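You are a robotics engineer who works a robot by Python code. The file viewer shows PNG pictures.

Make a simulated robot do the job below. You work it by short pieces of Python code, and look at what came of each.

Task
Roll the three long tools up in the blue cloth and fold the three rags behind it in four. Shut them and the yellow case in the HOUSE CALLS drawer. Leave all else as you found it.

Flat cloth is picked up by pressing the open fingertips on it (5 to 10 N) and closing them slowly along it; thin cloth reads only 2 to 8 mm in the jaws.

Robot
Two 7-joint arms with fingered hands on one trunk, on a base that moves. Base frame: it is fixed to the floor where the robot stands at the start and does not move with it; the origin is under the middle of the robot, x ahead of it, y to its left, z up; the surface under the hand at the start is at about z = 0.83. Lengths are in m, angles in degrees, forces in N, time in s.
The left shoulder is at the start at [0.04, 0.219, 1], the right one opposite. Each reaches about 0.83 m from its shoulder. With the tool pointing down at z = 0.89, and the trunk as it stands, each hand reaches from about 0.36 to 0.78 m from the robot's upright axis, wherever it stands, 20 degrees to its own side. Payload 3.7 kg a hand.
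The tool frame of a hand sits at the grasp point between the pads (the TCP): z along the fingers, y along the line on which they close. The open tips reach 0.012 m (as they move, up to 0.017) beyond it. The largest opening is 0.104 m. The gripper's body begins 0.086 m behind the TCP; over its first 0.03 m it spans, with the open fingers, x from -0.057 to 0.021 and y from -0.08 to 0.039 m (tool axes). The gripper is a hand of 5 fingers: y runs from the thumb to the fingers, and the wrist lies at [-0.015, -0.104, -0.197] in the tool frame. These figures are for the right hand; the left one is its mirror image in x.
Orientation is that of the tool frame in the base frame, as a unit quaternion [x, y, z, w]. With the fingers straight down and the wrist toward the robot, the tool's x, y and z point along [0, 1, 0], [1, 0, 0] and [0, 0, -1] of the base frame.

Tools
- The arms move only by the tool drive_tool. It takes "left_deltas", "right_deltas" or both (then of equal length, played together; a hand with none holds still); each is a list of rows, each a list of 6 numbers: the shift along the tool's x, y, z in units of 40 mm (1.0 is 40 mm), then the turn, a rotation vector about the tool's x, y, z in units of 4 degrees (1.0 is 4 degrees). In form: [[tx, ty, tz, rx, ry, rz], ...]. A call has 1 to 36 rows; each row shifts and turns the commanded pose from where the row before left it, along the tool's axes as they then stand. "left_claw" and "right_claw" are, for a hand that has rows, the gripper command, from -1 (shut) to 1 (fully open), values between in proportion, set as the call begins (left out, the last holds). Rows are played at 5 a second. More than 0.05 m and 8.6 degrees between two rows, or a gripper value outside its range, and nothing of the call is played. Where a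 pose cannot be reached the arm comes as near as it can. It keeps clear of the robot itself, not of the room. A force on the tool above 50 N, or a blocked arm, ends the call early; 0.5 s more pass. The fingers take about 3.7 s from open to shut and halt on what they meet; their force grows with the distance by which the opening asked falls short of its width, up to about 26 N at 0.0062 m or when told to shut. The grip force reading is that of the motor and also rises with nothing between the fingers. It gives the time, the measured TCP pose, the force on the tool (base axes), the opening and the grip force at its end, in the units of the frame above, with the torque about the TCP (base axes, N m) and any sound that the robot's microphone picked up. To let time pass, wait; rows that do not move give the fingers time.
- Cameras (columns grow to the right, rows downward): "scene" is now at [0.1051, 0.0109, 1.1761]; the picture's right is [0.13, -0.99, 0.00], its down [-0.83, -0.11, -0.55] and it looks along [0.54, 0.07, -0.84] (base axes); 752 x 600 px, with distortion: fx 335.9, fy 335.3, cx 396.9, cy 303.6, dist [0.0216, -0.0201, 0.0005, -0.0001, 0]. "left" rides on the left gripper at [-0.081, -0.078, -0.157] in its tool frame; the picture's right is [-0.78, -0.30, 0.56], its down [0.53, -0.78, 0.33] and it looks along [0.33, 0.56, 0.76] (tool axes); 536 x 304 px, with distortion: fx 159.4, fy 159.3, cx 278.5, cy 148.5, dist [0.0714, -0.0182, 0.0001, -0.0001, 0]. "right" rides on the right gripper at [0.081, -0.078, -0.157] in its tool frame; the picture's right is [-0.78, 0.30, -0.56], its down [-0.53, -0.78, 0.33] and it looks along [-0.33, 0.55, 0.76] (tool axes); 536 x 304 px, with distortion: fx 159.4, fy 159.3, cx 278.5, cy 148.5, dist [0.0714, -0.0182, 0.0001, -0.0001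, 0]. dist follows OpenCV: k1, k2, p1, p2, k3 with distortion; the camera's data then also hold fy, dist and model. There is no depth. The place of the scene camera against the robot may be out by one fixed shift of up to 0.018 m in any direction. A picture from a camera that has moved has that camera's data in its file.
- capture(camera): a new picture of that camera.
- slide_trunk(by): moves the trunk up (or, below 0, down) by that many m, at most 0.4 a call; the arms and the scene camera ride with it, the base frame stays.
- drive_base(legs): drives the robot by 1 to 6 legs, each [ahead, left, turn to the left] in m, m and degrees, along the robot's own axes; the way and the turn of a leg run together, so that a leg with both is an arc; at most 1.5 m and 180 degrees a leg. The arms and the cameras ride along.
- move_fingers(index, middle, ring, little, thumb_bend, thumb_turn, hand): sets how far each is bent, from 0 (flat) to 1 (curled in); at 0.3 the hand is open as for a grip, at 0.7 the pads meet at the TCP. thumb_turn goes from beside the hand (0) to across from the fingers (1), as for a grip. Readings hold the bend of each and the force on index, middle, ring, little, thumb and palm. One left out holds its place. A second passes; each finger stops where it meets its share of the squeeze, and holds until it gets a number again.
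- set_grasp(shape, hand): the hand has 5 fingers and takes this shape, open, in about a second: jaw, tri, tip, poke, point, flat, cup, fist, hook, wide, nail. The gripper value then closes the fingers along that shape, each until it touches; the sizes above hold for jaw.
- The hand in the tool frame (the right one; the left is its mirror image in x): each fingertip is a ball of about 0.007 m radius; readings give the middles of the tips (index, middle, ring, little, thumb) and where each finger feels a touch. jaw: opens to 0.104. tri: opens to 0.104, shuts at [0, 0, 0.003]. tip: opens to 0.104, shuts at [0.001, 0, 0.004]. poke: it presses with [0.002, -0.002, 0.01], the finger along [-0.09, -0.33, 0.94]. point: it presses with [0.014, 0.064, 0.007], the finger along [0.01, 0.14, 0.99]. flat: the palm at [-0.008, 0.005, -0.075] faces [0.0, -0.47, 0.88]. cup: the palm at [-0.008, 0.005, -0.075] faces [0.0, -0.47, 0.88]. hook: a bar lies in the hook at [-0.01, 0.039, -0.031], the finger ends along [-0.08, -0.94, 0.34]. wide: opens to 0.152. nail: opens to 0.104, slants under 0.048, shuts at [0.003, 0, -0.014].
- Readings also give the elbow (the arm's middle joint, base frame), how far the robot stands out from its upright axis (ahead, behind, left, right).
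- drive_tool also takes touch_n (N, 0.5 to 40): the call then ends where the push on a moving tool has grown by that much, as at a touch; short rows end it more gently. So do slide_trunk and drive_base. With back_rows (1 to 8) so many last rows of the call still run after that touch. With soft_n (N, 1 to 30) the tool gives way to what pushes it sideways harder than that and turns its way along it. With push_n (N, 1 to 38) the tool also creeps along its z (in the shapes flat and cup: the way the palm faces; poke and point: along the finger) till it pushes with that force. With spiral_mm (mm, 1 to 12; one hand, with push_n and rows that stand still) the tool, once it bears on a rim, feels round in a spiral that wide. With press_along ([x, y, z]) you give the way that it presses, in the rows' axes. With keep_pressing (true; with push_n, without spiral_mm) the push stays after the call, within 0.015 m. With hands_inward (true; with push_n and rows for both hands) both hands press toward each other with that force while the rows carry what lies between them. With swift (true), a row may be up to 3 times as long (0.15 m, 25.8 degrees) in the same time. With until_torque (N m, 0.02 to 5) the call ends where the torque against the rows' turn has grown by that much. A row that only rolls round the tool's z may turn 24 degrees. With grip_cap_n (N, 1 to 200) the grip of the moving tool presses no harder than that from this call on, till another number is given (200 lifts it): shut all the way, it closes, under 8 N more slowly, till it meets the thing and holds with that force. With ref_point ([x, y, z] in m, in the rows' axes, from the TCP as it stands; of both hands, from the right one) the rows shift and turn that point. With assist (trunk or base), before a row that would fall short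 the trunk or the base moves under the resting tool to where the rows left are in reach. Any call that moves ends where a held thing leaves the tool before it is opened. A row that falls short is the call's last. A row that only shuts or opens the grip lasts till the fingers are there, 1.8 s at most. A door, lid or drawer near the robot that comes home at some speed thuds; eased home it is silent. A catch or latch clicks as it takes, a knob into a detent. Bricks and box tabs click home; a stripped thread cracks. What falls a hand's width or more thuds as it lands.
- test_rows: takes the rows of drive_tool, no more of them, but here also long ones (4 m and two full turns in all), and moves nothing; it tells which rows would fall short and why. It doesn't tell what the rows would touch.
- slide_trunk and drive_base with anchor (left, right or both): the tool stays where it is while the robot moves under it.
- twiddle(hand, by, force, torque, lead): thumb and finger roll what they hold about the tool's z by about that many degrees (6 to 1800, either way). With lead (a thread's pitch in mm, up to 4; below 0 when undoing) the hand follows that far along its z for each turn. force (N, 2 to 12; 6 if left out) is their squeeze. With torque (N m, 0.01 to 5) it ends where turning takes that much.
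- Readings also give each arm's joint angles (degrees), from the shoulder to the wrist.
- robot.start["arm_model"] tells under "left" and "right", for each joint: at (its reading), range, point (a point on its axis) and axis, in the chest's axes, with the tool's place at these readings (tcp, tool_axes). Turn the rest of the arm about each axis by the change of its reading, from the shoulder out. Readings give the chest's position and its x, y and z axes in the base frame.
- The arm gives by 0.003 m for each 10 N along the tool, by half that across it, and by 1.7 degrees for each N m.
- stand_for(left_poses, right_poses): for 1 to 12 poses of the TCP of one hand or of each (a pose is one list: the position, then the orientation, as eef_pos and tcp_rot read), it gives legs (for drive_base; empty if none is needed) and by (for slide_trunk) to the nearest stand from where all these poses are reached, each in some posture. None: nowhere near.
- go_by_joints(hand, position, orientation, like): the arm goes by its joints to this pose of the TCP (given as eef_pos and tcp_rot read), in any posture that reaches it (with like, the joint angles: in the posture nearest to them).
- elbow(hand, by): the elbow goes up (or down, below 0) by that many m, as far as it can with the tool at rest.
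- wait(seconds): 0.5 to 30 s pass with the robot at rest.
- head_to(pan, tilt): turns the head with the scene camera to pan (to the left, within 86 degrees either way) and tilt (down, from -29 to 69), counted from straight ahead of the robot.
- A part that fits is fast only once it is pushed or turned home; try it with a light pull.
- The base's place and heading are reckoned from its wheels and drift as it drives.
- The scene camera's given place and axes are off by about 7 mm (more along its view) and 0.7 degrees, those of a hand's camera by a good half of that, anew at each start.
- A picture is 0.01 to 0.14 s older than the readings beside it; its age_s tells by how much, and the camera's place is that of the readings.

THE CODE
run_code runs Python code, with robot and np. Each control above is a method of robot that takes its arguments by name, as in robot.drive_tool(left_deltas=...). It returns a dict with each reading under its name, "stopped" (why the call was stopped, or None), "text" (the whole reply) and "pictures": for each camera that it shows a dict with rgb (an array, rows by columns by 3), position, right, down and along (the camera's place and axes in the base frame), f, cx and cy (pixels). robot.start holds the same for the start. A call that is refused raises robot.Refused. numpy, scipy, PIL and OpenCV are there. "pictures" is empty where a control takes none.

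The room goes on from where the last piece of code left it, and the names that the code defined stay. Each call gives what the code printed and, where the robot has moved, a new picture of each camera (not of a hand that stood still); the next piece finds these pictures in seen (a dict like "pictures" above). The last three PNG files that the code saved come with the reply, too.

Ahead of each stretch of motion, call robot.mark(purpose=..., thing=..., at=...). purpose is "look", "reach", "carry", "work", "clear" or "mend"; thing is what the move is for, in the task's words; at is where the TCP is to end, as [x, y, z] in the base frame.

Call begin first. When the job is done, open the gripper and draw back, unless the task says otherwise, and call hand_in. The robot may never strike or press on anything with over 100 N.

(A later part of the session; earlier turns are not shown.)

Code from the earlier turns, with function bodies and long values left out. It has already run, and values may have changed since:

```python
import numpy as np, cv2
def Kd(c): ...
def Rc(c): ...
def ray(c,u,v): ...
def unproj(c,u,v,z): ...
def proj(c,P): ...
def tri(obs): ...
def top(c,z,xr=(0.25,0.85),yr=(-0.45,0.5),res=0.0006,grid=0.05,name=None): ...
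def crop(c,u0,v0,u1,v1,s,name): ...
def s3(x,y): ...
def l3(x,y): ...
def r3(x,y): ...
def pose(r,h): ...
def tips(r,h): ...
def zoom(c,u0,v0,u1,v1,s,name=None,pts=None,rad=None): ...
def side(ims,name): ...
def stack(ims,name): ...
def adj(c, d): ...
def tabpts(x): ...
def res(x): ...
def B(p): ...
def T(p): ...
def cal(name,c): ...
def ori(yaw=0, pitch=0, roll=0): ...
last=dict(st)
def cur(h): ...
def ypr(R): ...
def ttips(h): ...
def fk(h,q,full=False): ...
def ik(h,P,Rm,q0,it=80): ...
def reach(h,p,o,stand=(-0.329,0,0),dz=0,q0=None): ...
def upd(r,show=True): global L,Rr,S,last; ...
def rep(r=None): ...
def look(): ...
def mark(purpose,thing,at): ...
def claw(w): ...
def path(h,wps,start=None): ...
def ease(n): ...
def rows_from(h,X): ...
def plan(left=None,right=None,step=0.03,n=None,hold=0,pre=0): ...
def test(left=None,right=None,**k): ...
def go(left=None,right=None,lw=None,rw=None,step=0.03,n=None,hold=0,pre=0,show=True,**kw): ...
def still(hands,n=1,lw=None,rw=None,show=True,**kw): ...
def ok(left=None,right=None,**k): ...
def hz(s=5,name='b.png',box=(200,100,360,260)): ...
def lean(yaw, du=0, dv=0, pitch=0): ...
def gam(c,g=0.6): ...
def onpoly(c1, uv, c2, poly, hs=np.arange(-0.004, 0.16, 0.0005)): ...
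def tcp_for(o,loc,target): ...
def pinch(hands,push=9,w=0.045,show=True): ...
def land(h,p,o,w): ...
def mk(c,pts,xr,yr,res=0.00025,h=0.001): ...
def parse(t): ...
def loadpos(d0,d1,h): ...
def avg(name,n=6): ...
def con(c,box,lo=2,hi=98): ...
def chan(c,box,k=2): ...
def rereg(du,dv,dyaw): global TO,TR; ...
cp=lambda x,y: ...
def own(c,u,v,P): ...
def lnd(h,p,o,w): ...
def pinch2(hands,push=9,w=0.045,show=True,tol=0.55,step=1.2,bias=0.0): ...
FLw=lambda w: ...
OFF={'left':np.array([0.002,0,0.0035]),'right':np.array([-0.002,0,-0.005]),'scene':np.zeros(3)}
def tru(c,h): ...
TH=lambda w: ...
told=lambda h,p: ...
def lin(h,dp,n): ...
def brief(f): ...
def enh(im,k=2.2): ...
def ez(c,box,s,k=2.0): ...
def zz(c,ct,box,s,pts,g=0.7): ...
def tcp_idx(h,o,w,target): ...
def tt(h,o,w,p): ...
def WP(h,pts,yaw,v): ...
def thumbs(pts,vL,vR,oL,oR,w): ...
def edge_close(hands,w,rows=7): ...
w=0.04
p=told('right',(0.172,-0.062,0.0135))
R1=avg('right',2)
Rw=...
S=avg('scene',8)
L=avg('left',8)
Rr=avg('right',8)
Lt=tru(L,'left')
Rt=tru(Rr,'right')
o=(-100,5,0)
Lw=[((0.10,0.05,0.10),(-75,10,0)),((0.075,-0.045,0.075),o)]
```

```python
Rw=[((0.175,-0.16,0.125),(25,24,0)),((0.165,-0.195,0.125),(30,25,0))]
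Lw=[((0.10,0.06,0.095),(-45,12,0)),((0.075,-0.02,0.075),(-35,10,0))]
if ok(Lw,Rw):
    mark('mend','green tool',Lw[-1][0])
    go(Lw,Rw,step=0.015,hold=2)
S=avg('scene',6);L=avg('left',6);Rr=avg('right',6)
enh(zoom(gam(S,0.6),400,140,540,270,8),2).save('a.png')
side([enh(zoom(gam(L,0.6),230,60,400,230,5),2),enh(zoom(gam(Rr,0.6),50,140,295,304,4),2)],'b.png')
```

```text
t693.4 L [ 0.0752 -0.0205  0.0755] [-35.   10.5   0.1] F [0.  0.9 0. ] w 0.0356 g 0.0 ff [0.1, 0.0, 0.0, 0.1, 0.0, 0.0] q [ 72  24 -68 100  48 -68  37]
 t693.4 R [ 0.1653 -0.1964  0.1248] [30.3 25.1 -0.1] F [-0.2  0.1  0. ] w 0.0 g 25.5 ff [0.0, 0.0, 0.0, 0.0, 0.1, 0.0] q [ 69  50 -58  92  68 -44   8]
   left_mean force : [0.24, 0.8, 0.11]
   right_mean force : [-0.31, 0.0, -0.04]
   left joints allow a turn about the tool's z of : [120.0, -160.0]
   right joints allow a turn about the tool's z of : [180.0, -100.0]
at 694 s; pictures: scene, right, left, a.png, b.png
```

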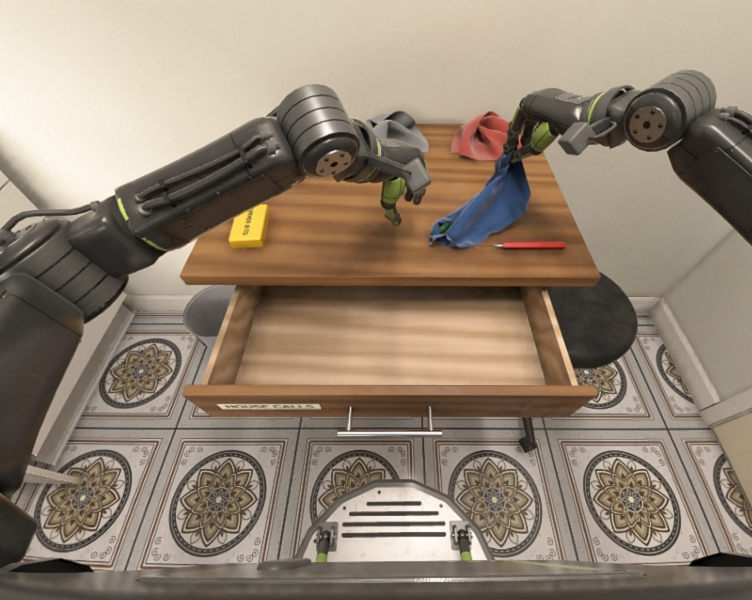

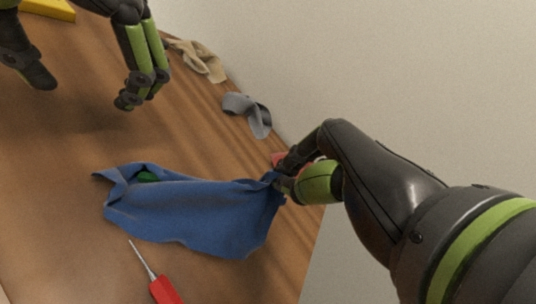

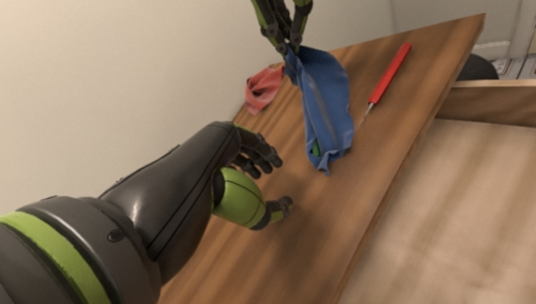

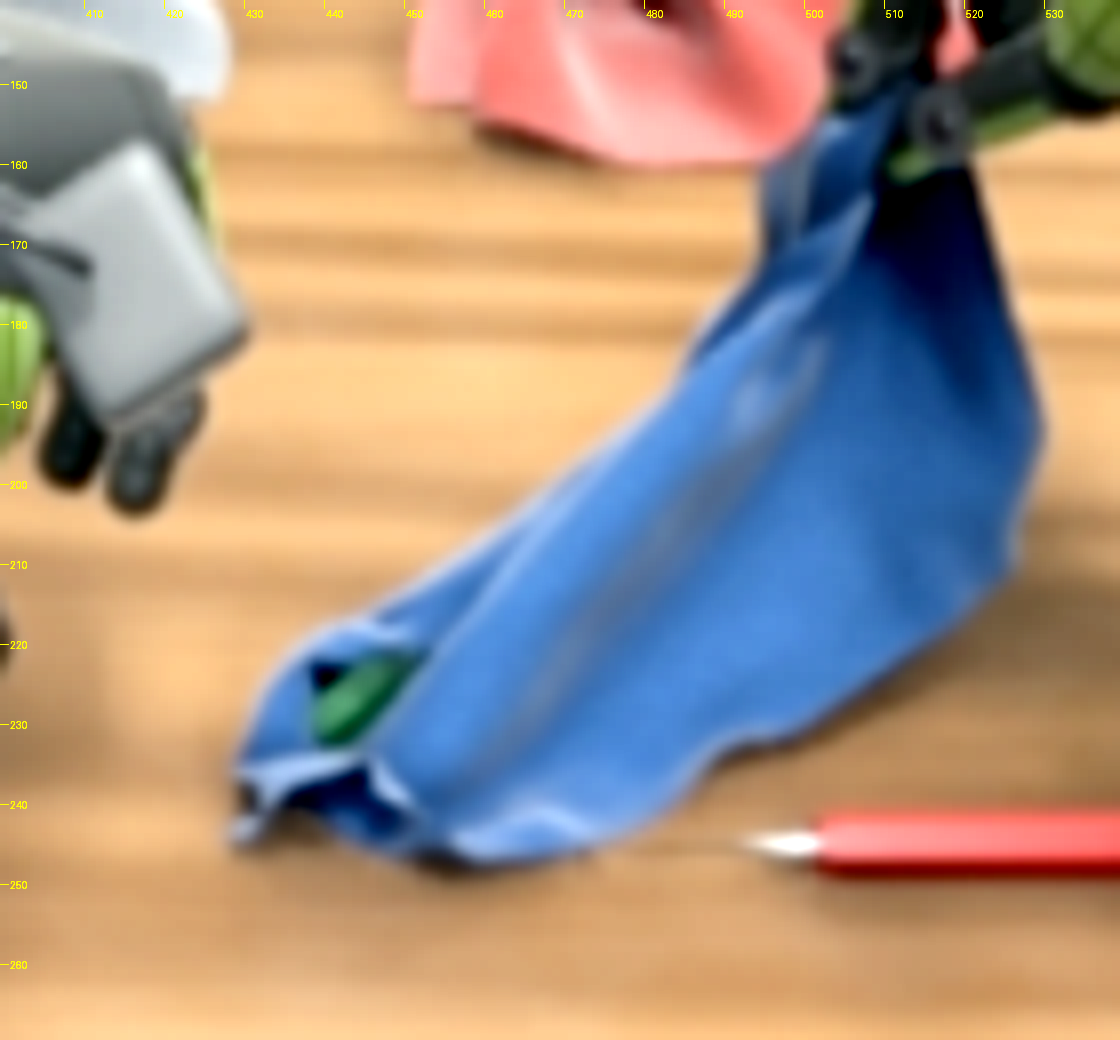

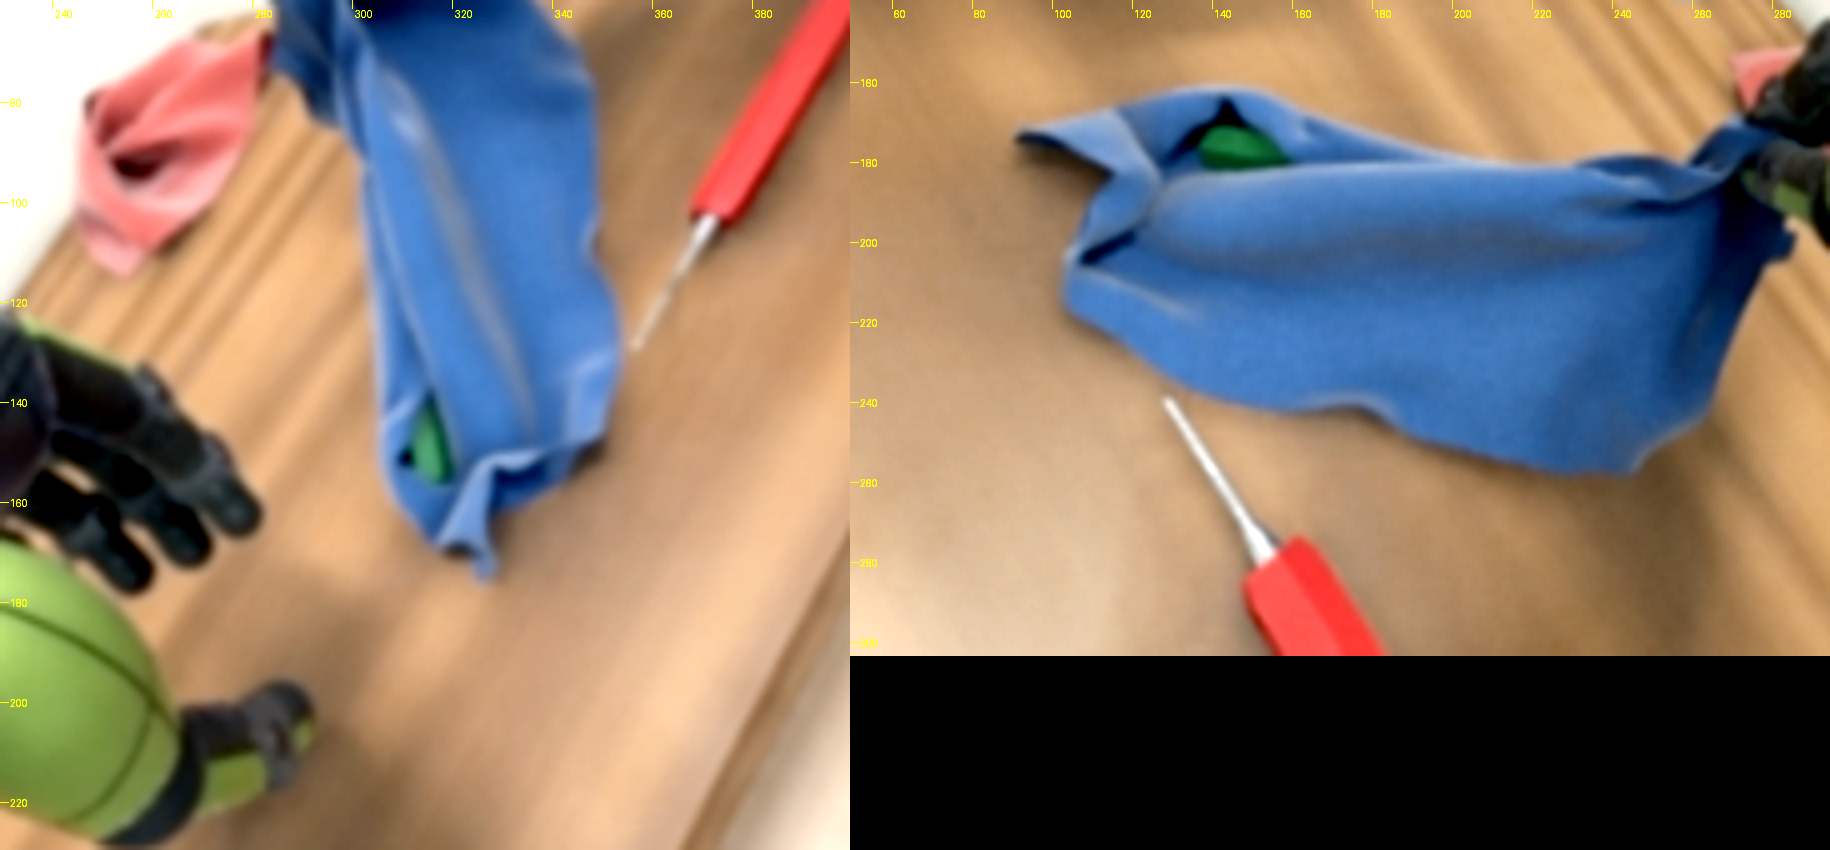

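```python
Lt=tru(L,'left');Rt=tru(Rr,'right')
g0=tri([(S,440.5,230),(Lt,317,153),(Rt,140,177)]);g1=tri([(S,447.5,223),(Lt,314.5,143),(Rt,155,178)]);print(g0,g1)
d=g1[0]-g0[0];print(d,np.degrees(np.arctan2(d[1],d[0])))
side([enh(zoom(gam(S,0.6),425,210,460,245,16),2),enh(zoom(gam(L,0.6),300,130,335,170,14),2),enh(zoom(gam(Rr,0.6),125,155,170,195,14),2)],'a.png')
```

```text
(array([ 0.0985, -0.0878,  0.0139]), [0.0009, 0.001, 0.0018]) (array([ 0.1056, -0.0995,  0.0235]), [0.0008, 0.0011, 0.0015])
[ 0.0071 -0.0118  0.0096] -58.933460550748926
at 694 s; pictures: a.png
```

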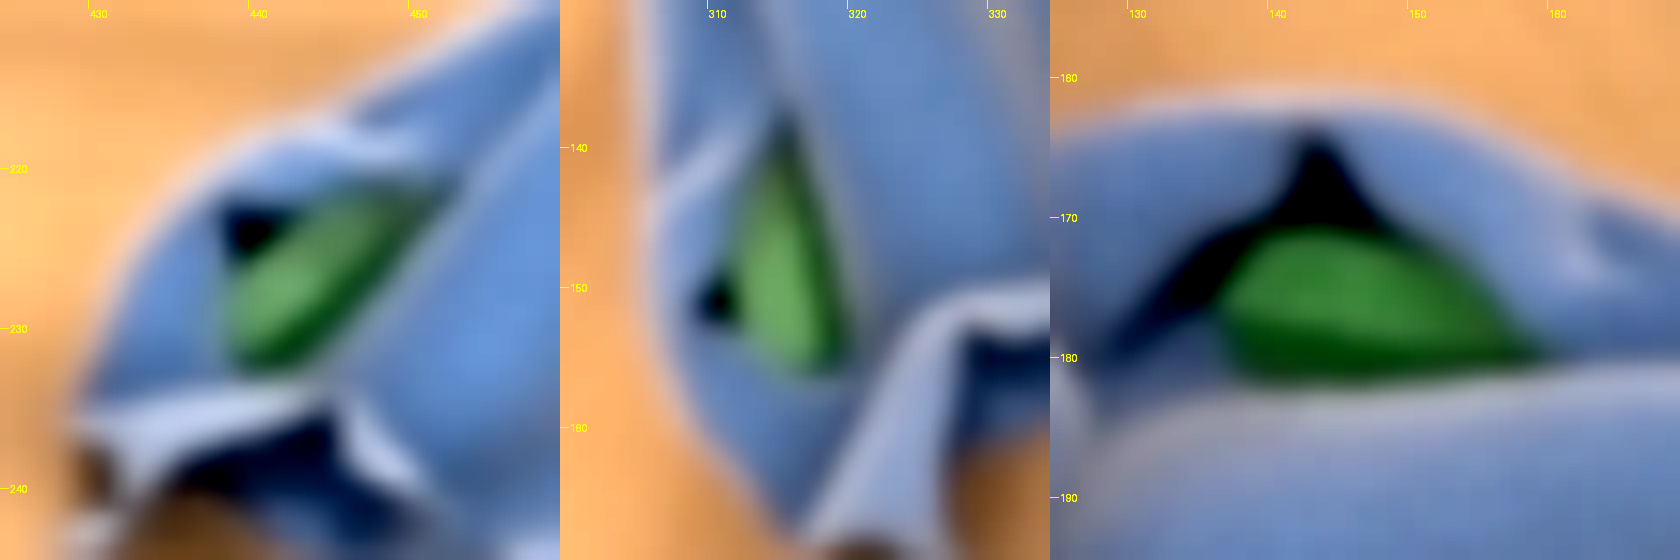

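```python
Rw=[((0.135,-0.218,0.127),(40,25,0)),((0.105,-0.225,0.127),(48,25,0))]
Lw=[((0.095,-0.06,0.07),(-10,5,0))]
if ok(Lw,Rw):
    mark('mend','green tool',Lw[-1][0])
    r=robot.set_grasp(shape='tip',hand='left');upd(r,False)
    go(Lw,Rw,lw=0.03,step=0.012,hold=3)
S=avg('scene',6);L=avg('left',6);Rr=avg('right',6)
enh(zoom(gam(S,0.6),400,150,560,270,8),2).save('a.png')
side([enh(zoom(gam(L,0.6),230,90,380,240,5),2),enh(zoom(gam(Rr,0.6),80,100,295,250,5),2)],'b.png')
```

```text
t700.2 L [ 0.0943 -0.0596  0.0703] [-10.2   4.8   0.4] F [-0.2  0.9  0.1] w 0.03 g 0.1 ff [0.0, 0.0, 0.0, 0.1, 0.0, 0.0] q [ 76   8 -71  86  38 -85  60]
 t700.2 R [ 0.1053 -0.2234  0.1275] [47.8 25.1  0.1] F [-0.3 -0.2 -0.4] w 0.0 g 26.2 ff [0.1, 0.0, 0.0, 0.0, 0.0, 0.0] q [ 64  58 -51  93 100 -48 -26]
   left_mean force : [-0.03, 0.88, 0.08]
   right_mean force : [-0.14, -0.2, -0.24]
   left joints allow a turn about the tool's z of : [110.0, -80.0]
   right joints allow a turn about the tool's z of : [190.0, -140.0]
at 700 s; pictures: scene, right, left, a.png, b.png
```

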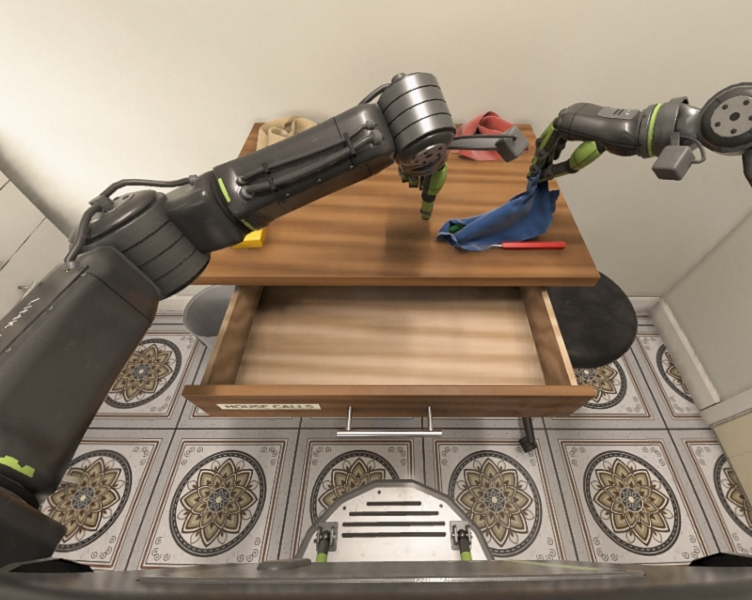

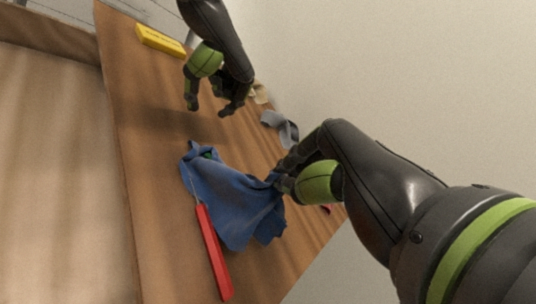

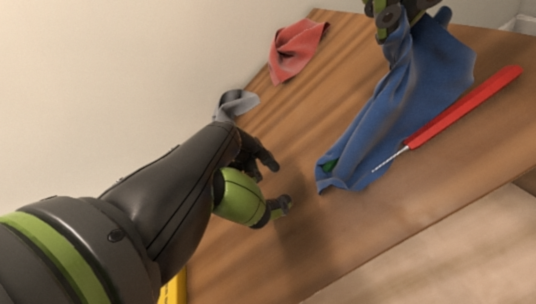

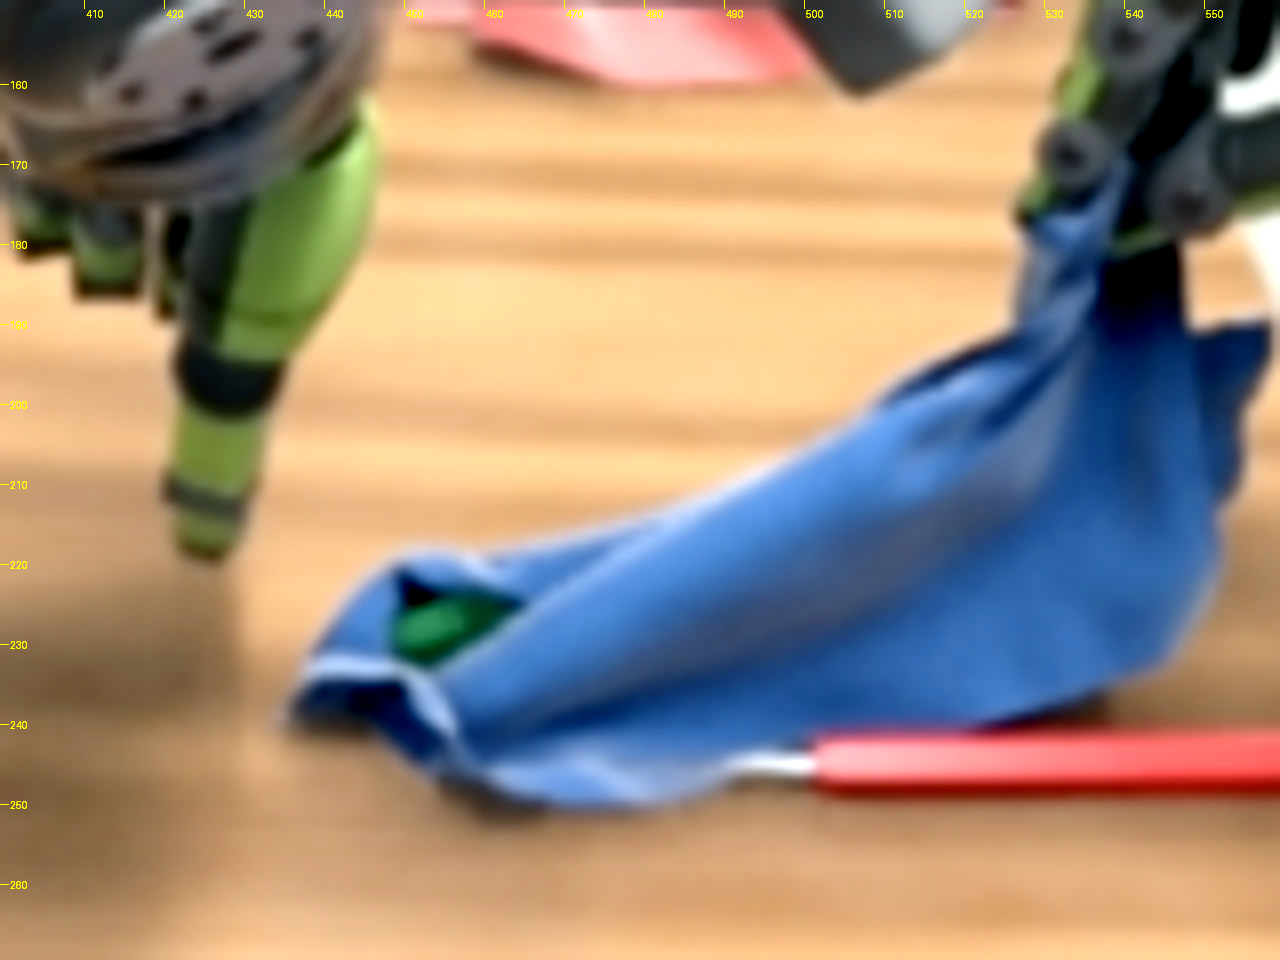

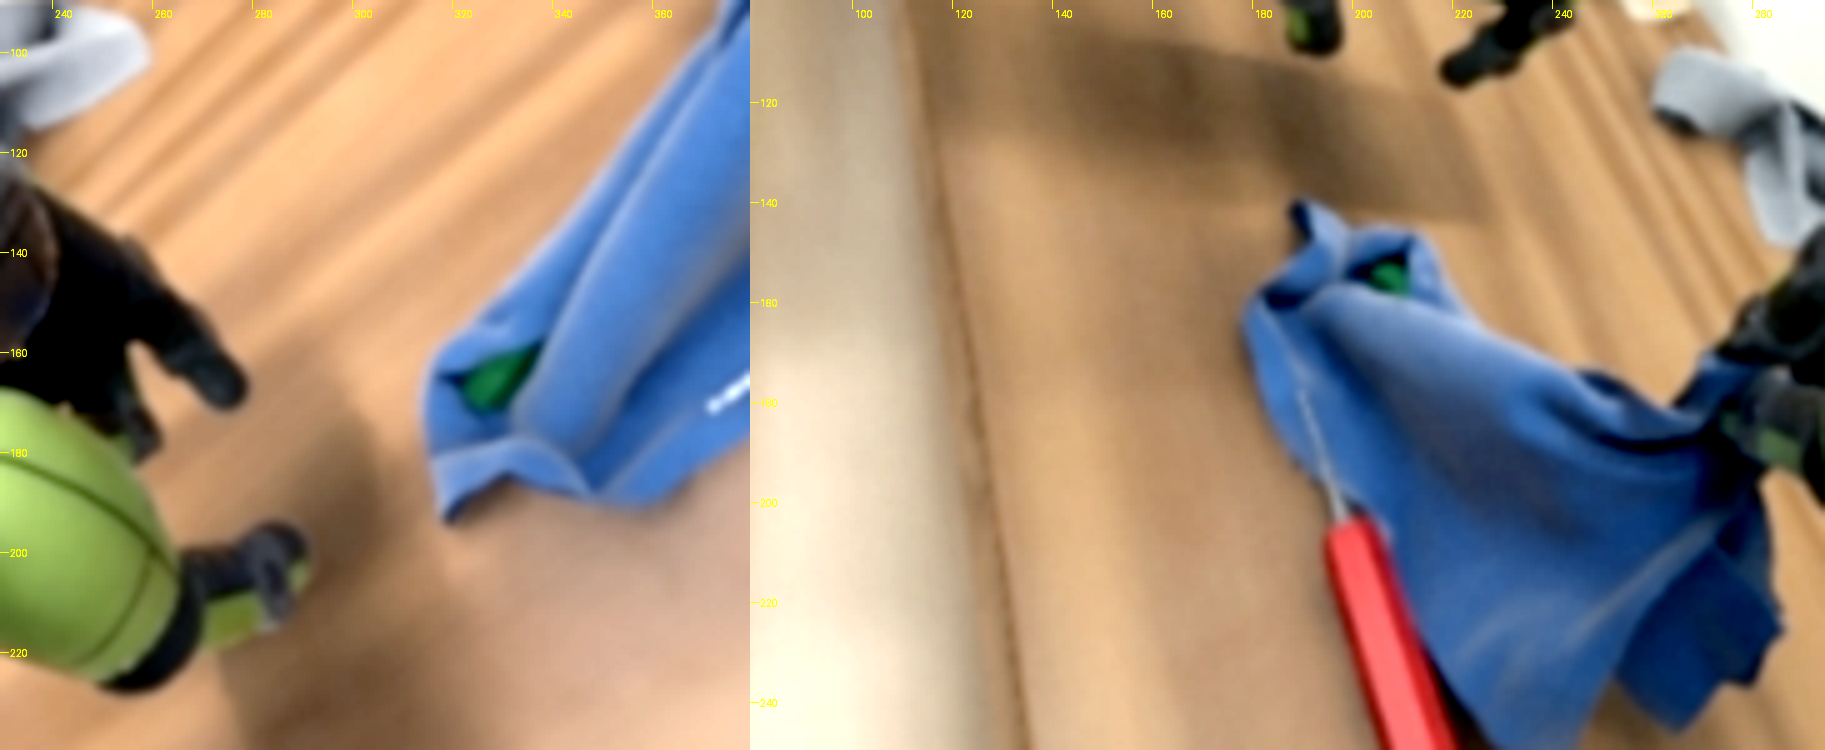

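```python
Lt=tru(L,'left');Rt=tru(Rr,'right')
g0=tri([(S,452,229),(Lt,326.5,168),(Rt,207,154.5)]);g1=tri([(S,460,226),(Lt,333.5,162)]);print(g0,g1)
o=(-2,3,0)
c=np.array([g0[0][0]+0.001,g0[0][1]-0.003,g0[0][2]+0.0005])
p=told('left',c);print(p)
mark('mend','green tool',p)
go([(p+[0,0.004,0.025],o),(p,o)],None,lw=0.027,step=0.008,hold=1,grip_cap_n=14)
print(ttips('left')+OFF['left'])
L1=avg('left',3);R1=avg('right',3)
side([enh(zoom(gam(L1,0.6),240,130,340,230,8),2),enh(zoom(gam(R1,0.6),160,100,260,200,8),2)],'b.png')
```

```text
(array([ 0.098 , -0.1084,  0.0189]), [0.0022, 0.0006, 0.0018]) (array([ 0.0955, -0.1215,  0.0256]), [0.0003, 0.0003])
[ 0.097  -0.1114  0.0159]
 t703.3 L [ 0.097  -0.1118  0.0158] [-1.8  3.  -0.1] F [-0.1  0.8  0.2] w 0.0273 g 0.0 ff [0.1, 0.0, 0.0, 0.0, 0.0, 0.0] q [ 80  -3 -85  72  41 -80  75]
 t703.3 R [ 0.1056 -0.224   0.1273] [47.8 25.  -0.4] F [-0.1 -0.3 -0.3] w 0.0 g 25.8 ff [0.0, 0.0, 0.0, 0.1, 0.0, 0.0] q [ 64  58 -51  93 100 -48 -26]
   left joints allow a turn about the tool's z of : [100.0, -40.0]
[[ 0.1206 -0.1122  0.0161]
 [ 0.0931 -0.1025  0.066 ]
 [ 0.0898 -0.086   0.0742]
 [ 0.0886 -0.0752  0.08  ]
 [ 0.0782 -0.1111  0.0158]]
at 703 s; pictures: scene, left, b.png
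```

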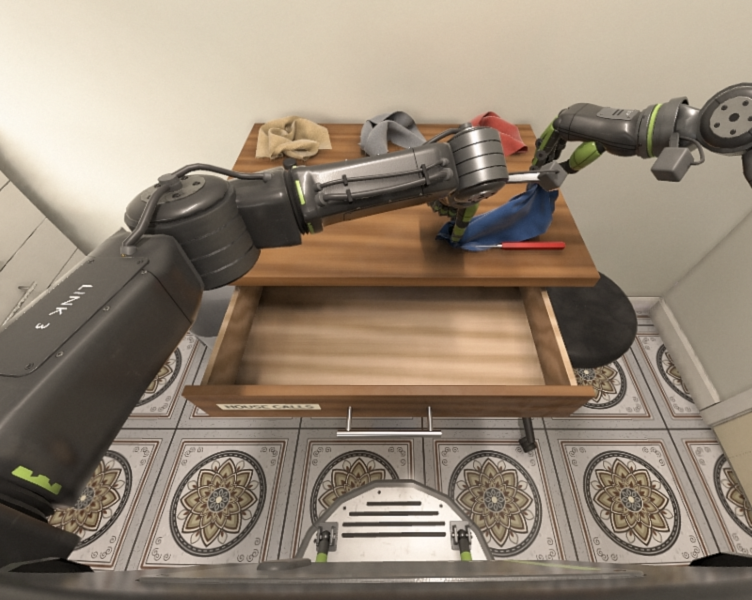

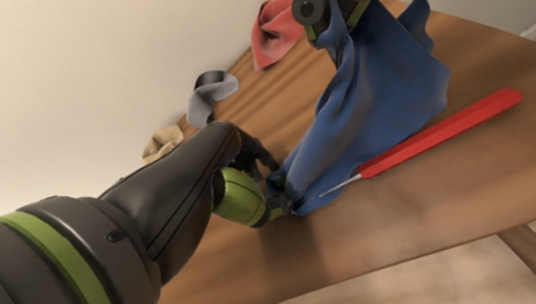

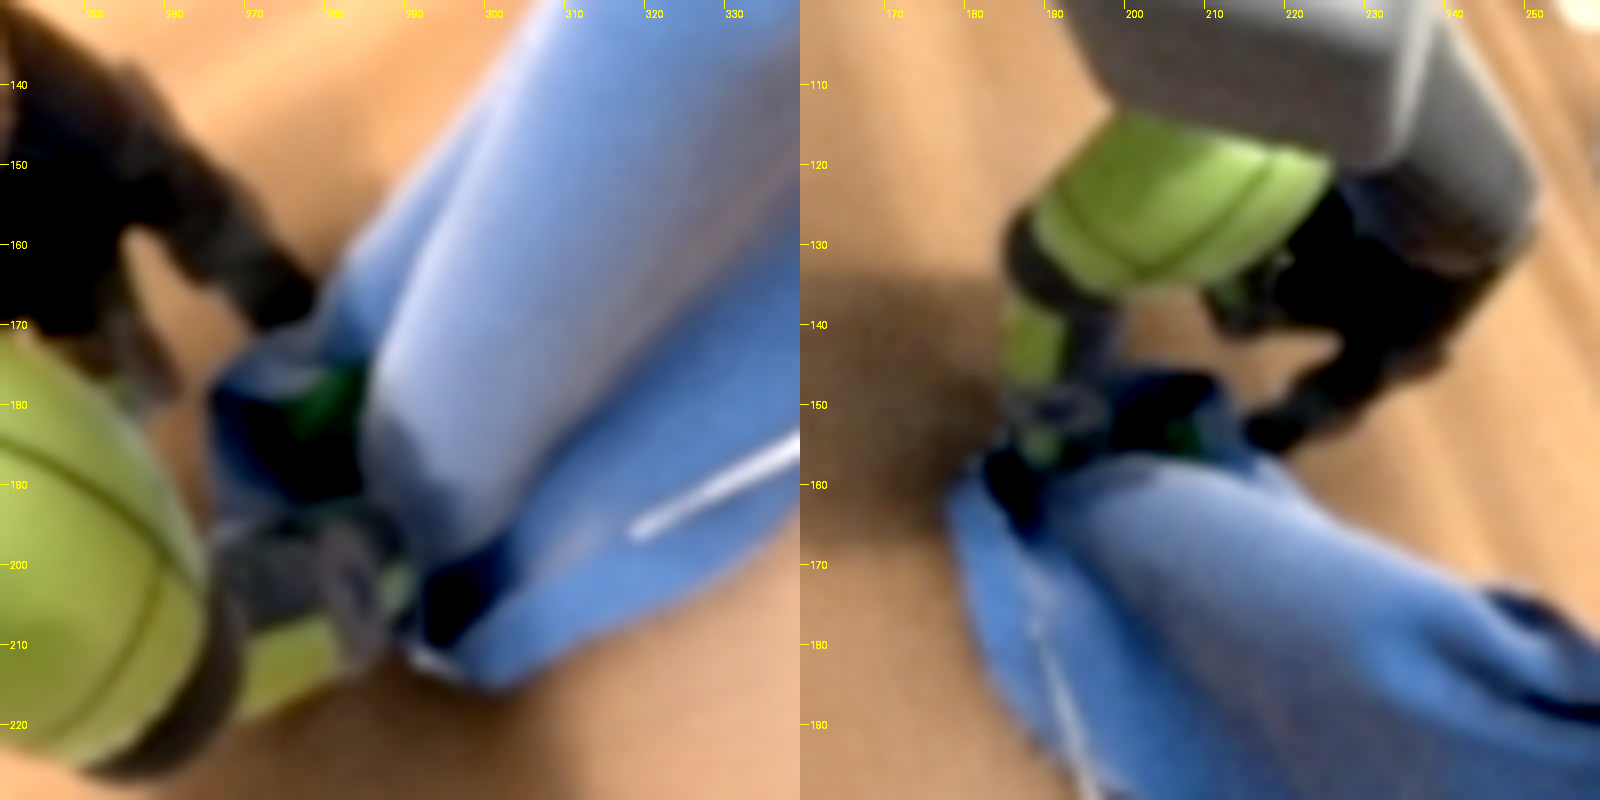

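```python
still(['left'],n=6,lw=0.0,grip_cap_n=10)
print(ttips('left')[[0,4]]+OFF['left'])
L1=avg('left',3);R1=avg('right',3)
p=cur('left')[0]
go([(p+[-0.002,0.03,0.004],o)],None,step=0.005,hold=2,touch_n=3)
S=avg('scene',4);L=avg('left',4);Rr=avg('right',4)
side([enh(zoom(gam(L1,0.6),240,130,340,230,7),2),enh(zoom(gam(R1,0.6),160,100,260,200,7),2)],'a.png')
side([enh(zoom(gam(L,0.6),240,0,460,230,4),2),enh(zoom(gam(Rr,0.6),160,90,300,260,5),2)],'b.png')
```

```text
t706.2 L [ 0.0972 -0.1121  0.0193] [-1.8  3.1 -0.2] F [-0.6  1.   5.7] w 0.0 g 5.8 ff [0.0, 0.0, 0.0, 0.0, 5.2, 0.0] q [ 80  -3 -85  72  41 -80  75]
 t706.2 R [ 0.1052 -0.2239  0.1277] [47.6 25.1 -0.5] F [-0.  -0.4 -0.1] w 0.0 g 25.5 ff [0.0, 0.0, 0.1, 0.0, 0.0, 0.1] q [ 64  58 -51  93 100 -48 -26]
   left_mean force : [0.37, 1.07, 3.13]
   left_touch : [None, None, None, None, [-0.002, -0.0106, 0.0088]]
   right_mean force : [-0.17, -0.36, -0.2]
   left joints allow a turn about the tool's z of : [100.0, -40.0]
[[ 0.1028 -0.1142  0.0186]
 [ 0.089  -0.1107  0.0185]]
STOPPED: stopped in row 11 (left hand): the force on the tool changed by as much as was asked; the commanded pose now lies on the row's line, as far along as the tool got
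 t709.1 L [ 0.0952 -0.0823  0.0196] [-1.8  3.  -0.1] F [-0.1  0.5  0.1] w 0.0 g 5.4 ff [0.0, 0.0, 0.0, 0.0, 0.1, 0.0] q [ 80   3 -84  78  41 -81  75]
 t709.1 R [ 0.1056 -0.2239  0.1273] [47.8 25.  -0.3] F [ 0.  -0.1 -0.3] w 0.0 g 26.1 ff [0.1, 0.0, 0.0, 0.0, 0.0, 0.0] q [ 64  58 -51  93 100 -48 -26]
   left joints allow a turn about the tool's z of : [110.0, -60.0]
   stopped in row 11 (left hand) : the force on the tool changed by as much as was asked; the commanded pose now lies on the row's line, as far along as the tool got
at 710 s; pictures: scene, left, a.png, b.png
```

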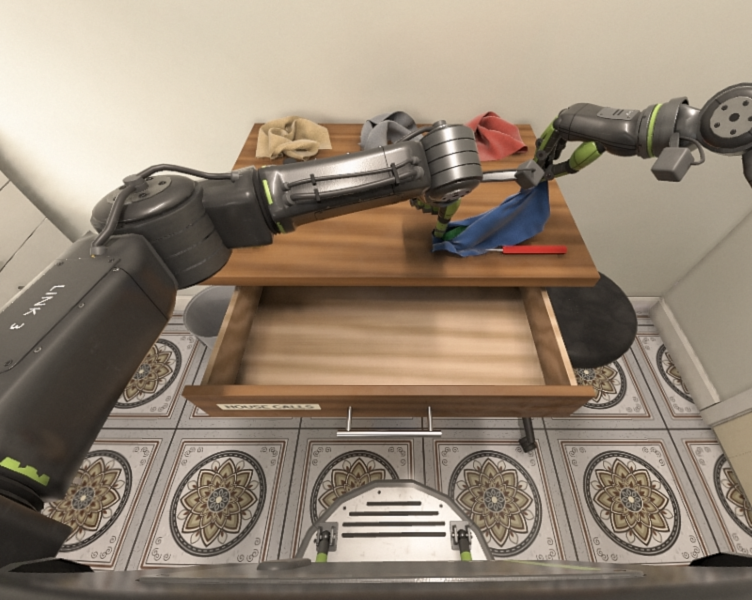

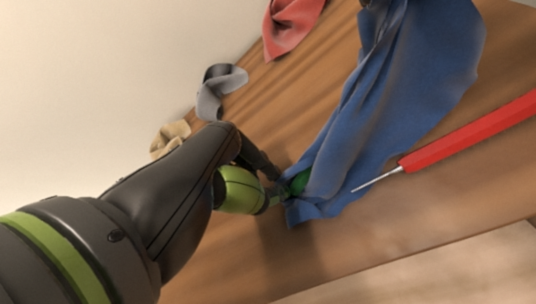

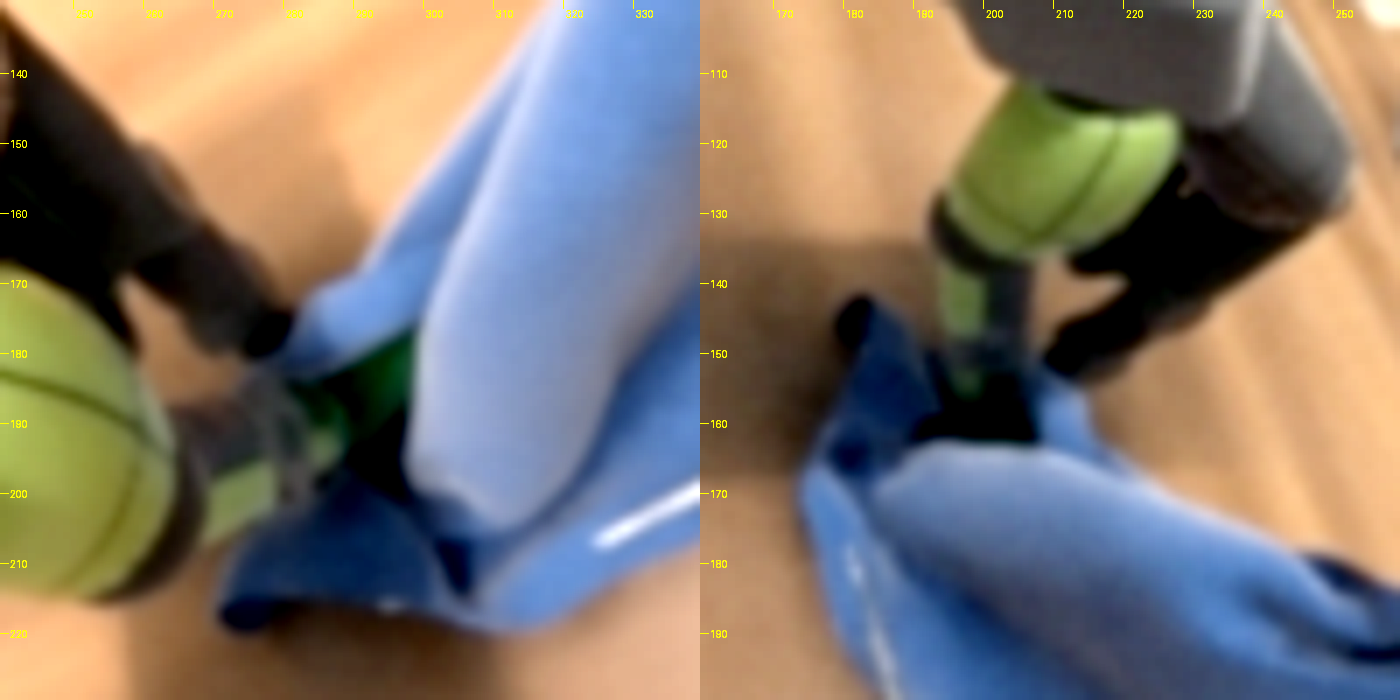

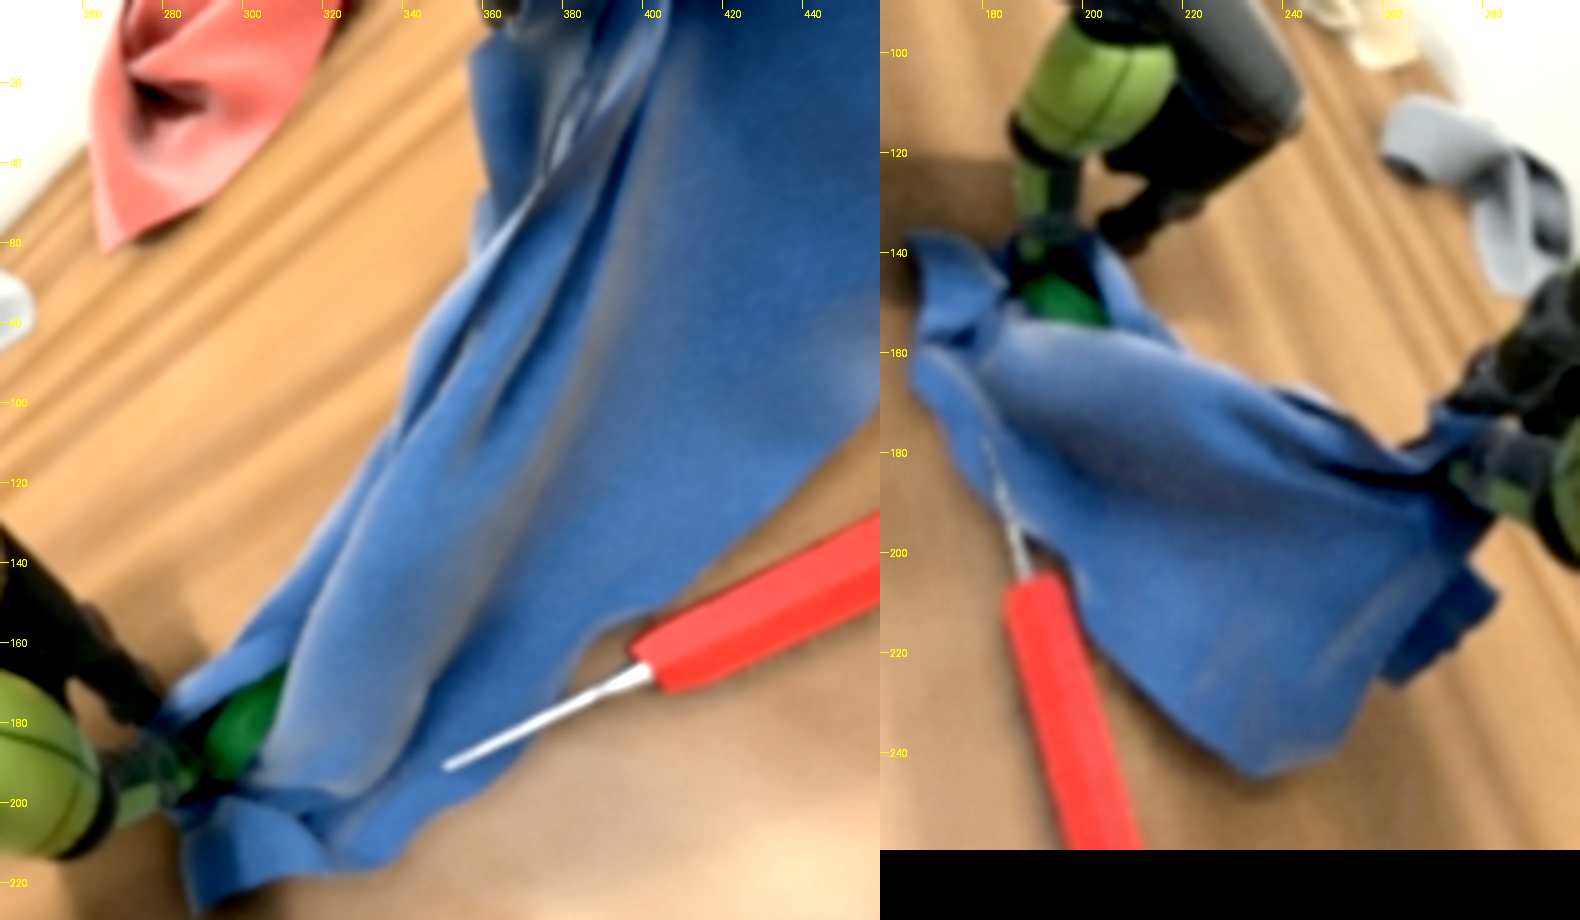

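```python
still(['left'],n=3,lw=0.0,grip_cap_n=200)
p=cur('left')[0]
Lw=[(p+[0.01,0.02,0.02],(-8,5,0)),(p+[0.02,0.075,0.03],(-15,8,0))]
Rw=[((0.125,-0.222,0.09),(48,25,0))]
mark('mend','blue cloth',Lw[-1][0])
go(Lw,Rw,step=0.004,hold=2,touch_n=6)
S=avg('scene',4);L=avg('left',4);Rr=avg('right',4)
enh(zoom(gam(S,0.6),380,150,570,270,7),2).save('a.png')
side([enh(zoom(gam(L,0.6),240,0,460,230,4),2),enh(zoom(gam(Rr,0.6),140,60,300,260,5),2)],'b.png')
```

```text
t710.3 L [ 0.0951 -0.0823  0.0197] [-1.8  3.  -0.1] F [-0.1  0.5  0. ] w 0.0 g 11.5 ff [0.0, 0.0, 0.1, 0.0, 0.1, 0.0] q [ 80   3 -84  78  41 -81  75]
 t710.3 R [ 0.1056 -0.2239  0.1274] [47.8 25.  -0.3] F [-0.1 -0.1 -0.3] w 0.0 g 26.1 ff [0.1, 0.0, 0.0, 0.1, 0.0, 0.0] q [ 64  58 -51  93 100 -48 -26]
   left_mean force : [-0.23, 0.62, 0.14]
   right_mean force : [-0.11, -0.09, -0.32]
   left joints allow a turn about the tool's z of : [110.0, -60.0]
STOPPED: stopped in row 24 (left hand): the force on the tool changed by as much as was asked; the commanded pose now lies on the row's line, as far along as the tool got
 t715.6 L [ 0.1137 -0.0178  0.0504] [-14.6   7.6  -0.1] F [ 0.3 -2.8  0.3] w 0.0 g 25.8 ff [0.0, 0.0, 0.0, 0.0, 0.0, 0.0] q [ 82  18 -83  90  44 -70  61]
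 t715.6 R [ 0.1233 -0.2185  0.0925] [47.9 25.3  0.1] F [-0.7  3.4 -0.6] w 0.0 g 25.9 ff [0.0, 0.1, 0.0, 0.0, 0.1, 0.0] q [ 60  55 -51  88 100 -46 -30]
   left joints allow a turn about the tool's z of : [110.0, -100.0]
   right joints allow a turn about the tool's z of : [190.0, -130.0]
   stopped in row 24 (left hand) : the force on the tool changed by as much as was asked; the commanded pose now lies on the row's line, as far along as the tool got
at 716 s; pictures: scene, right, left, a.png, b.png
```

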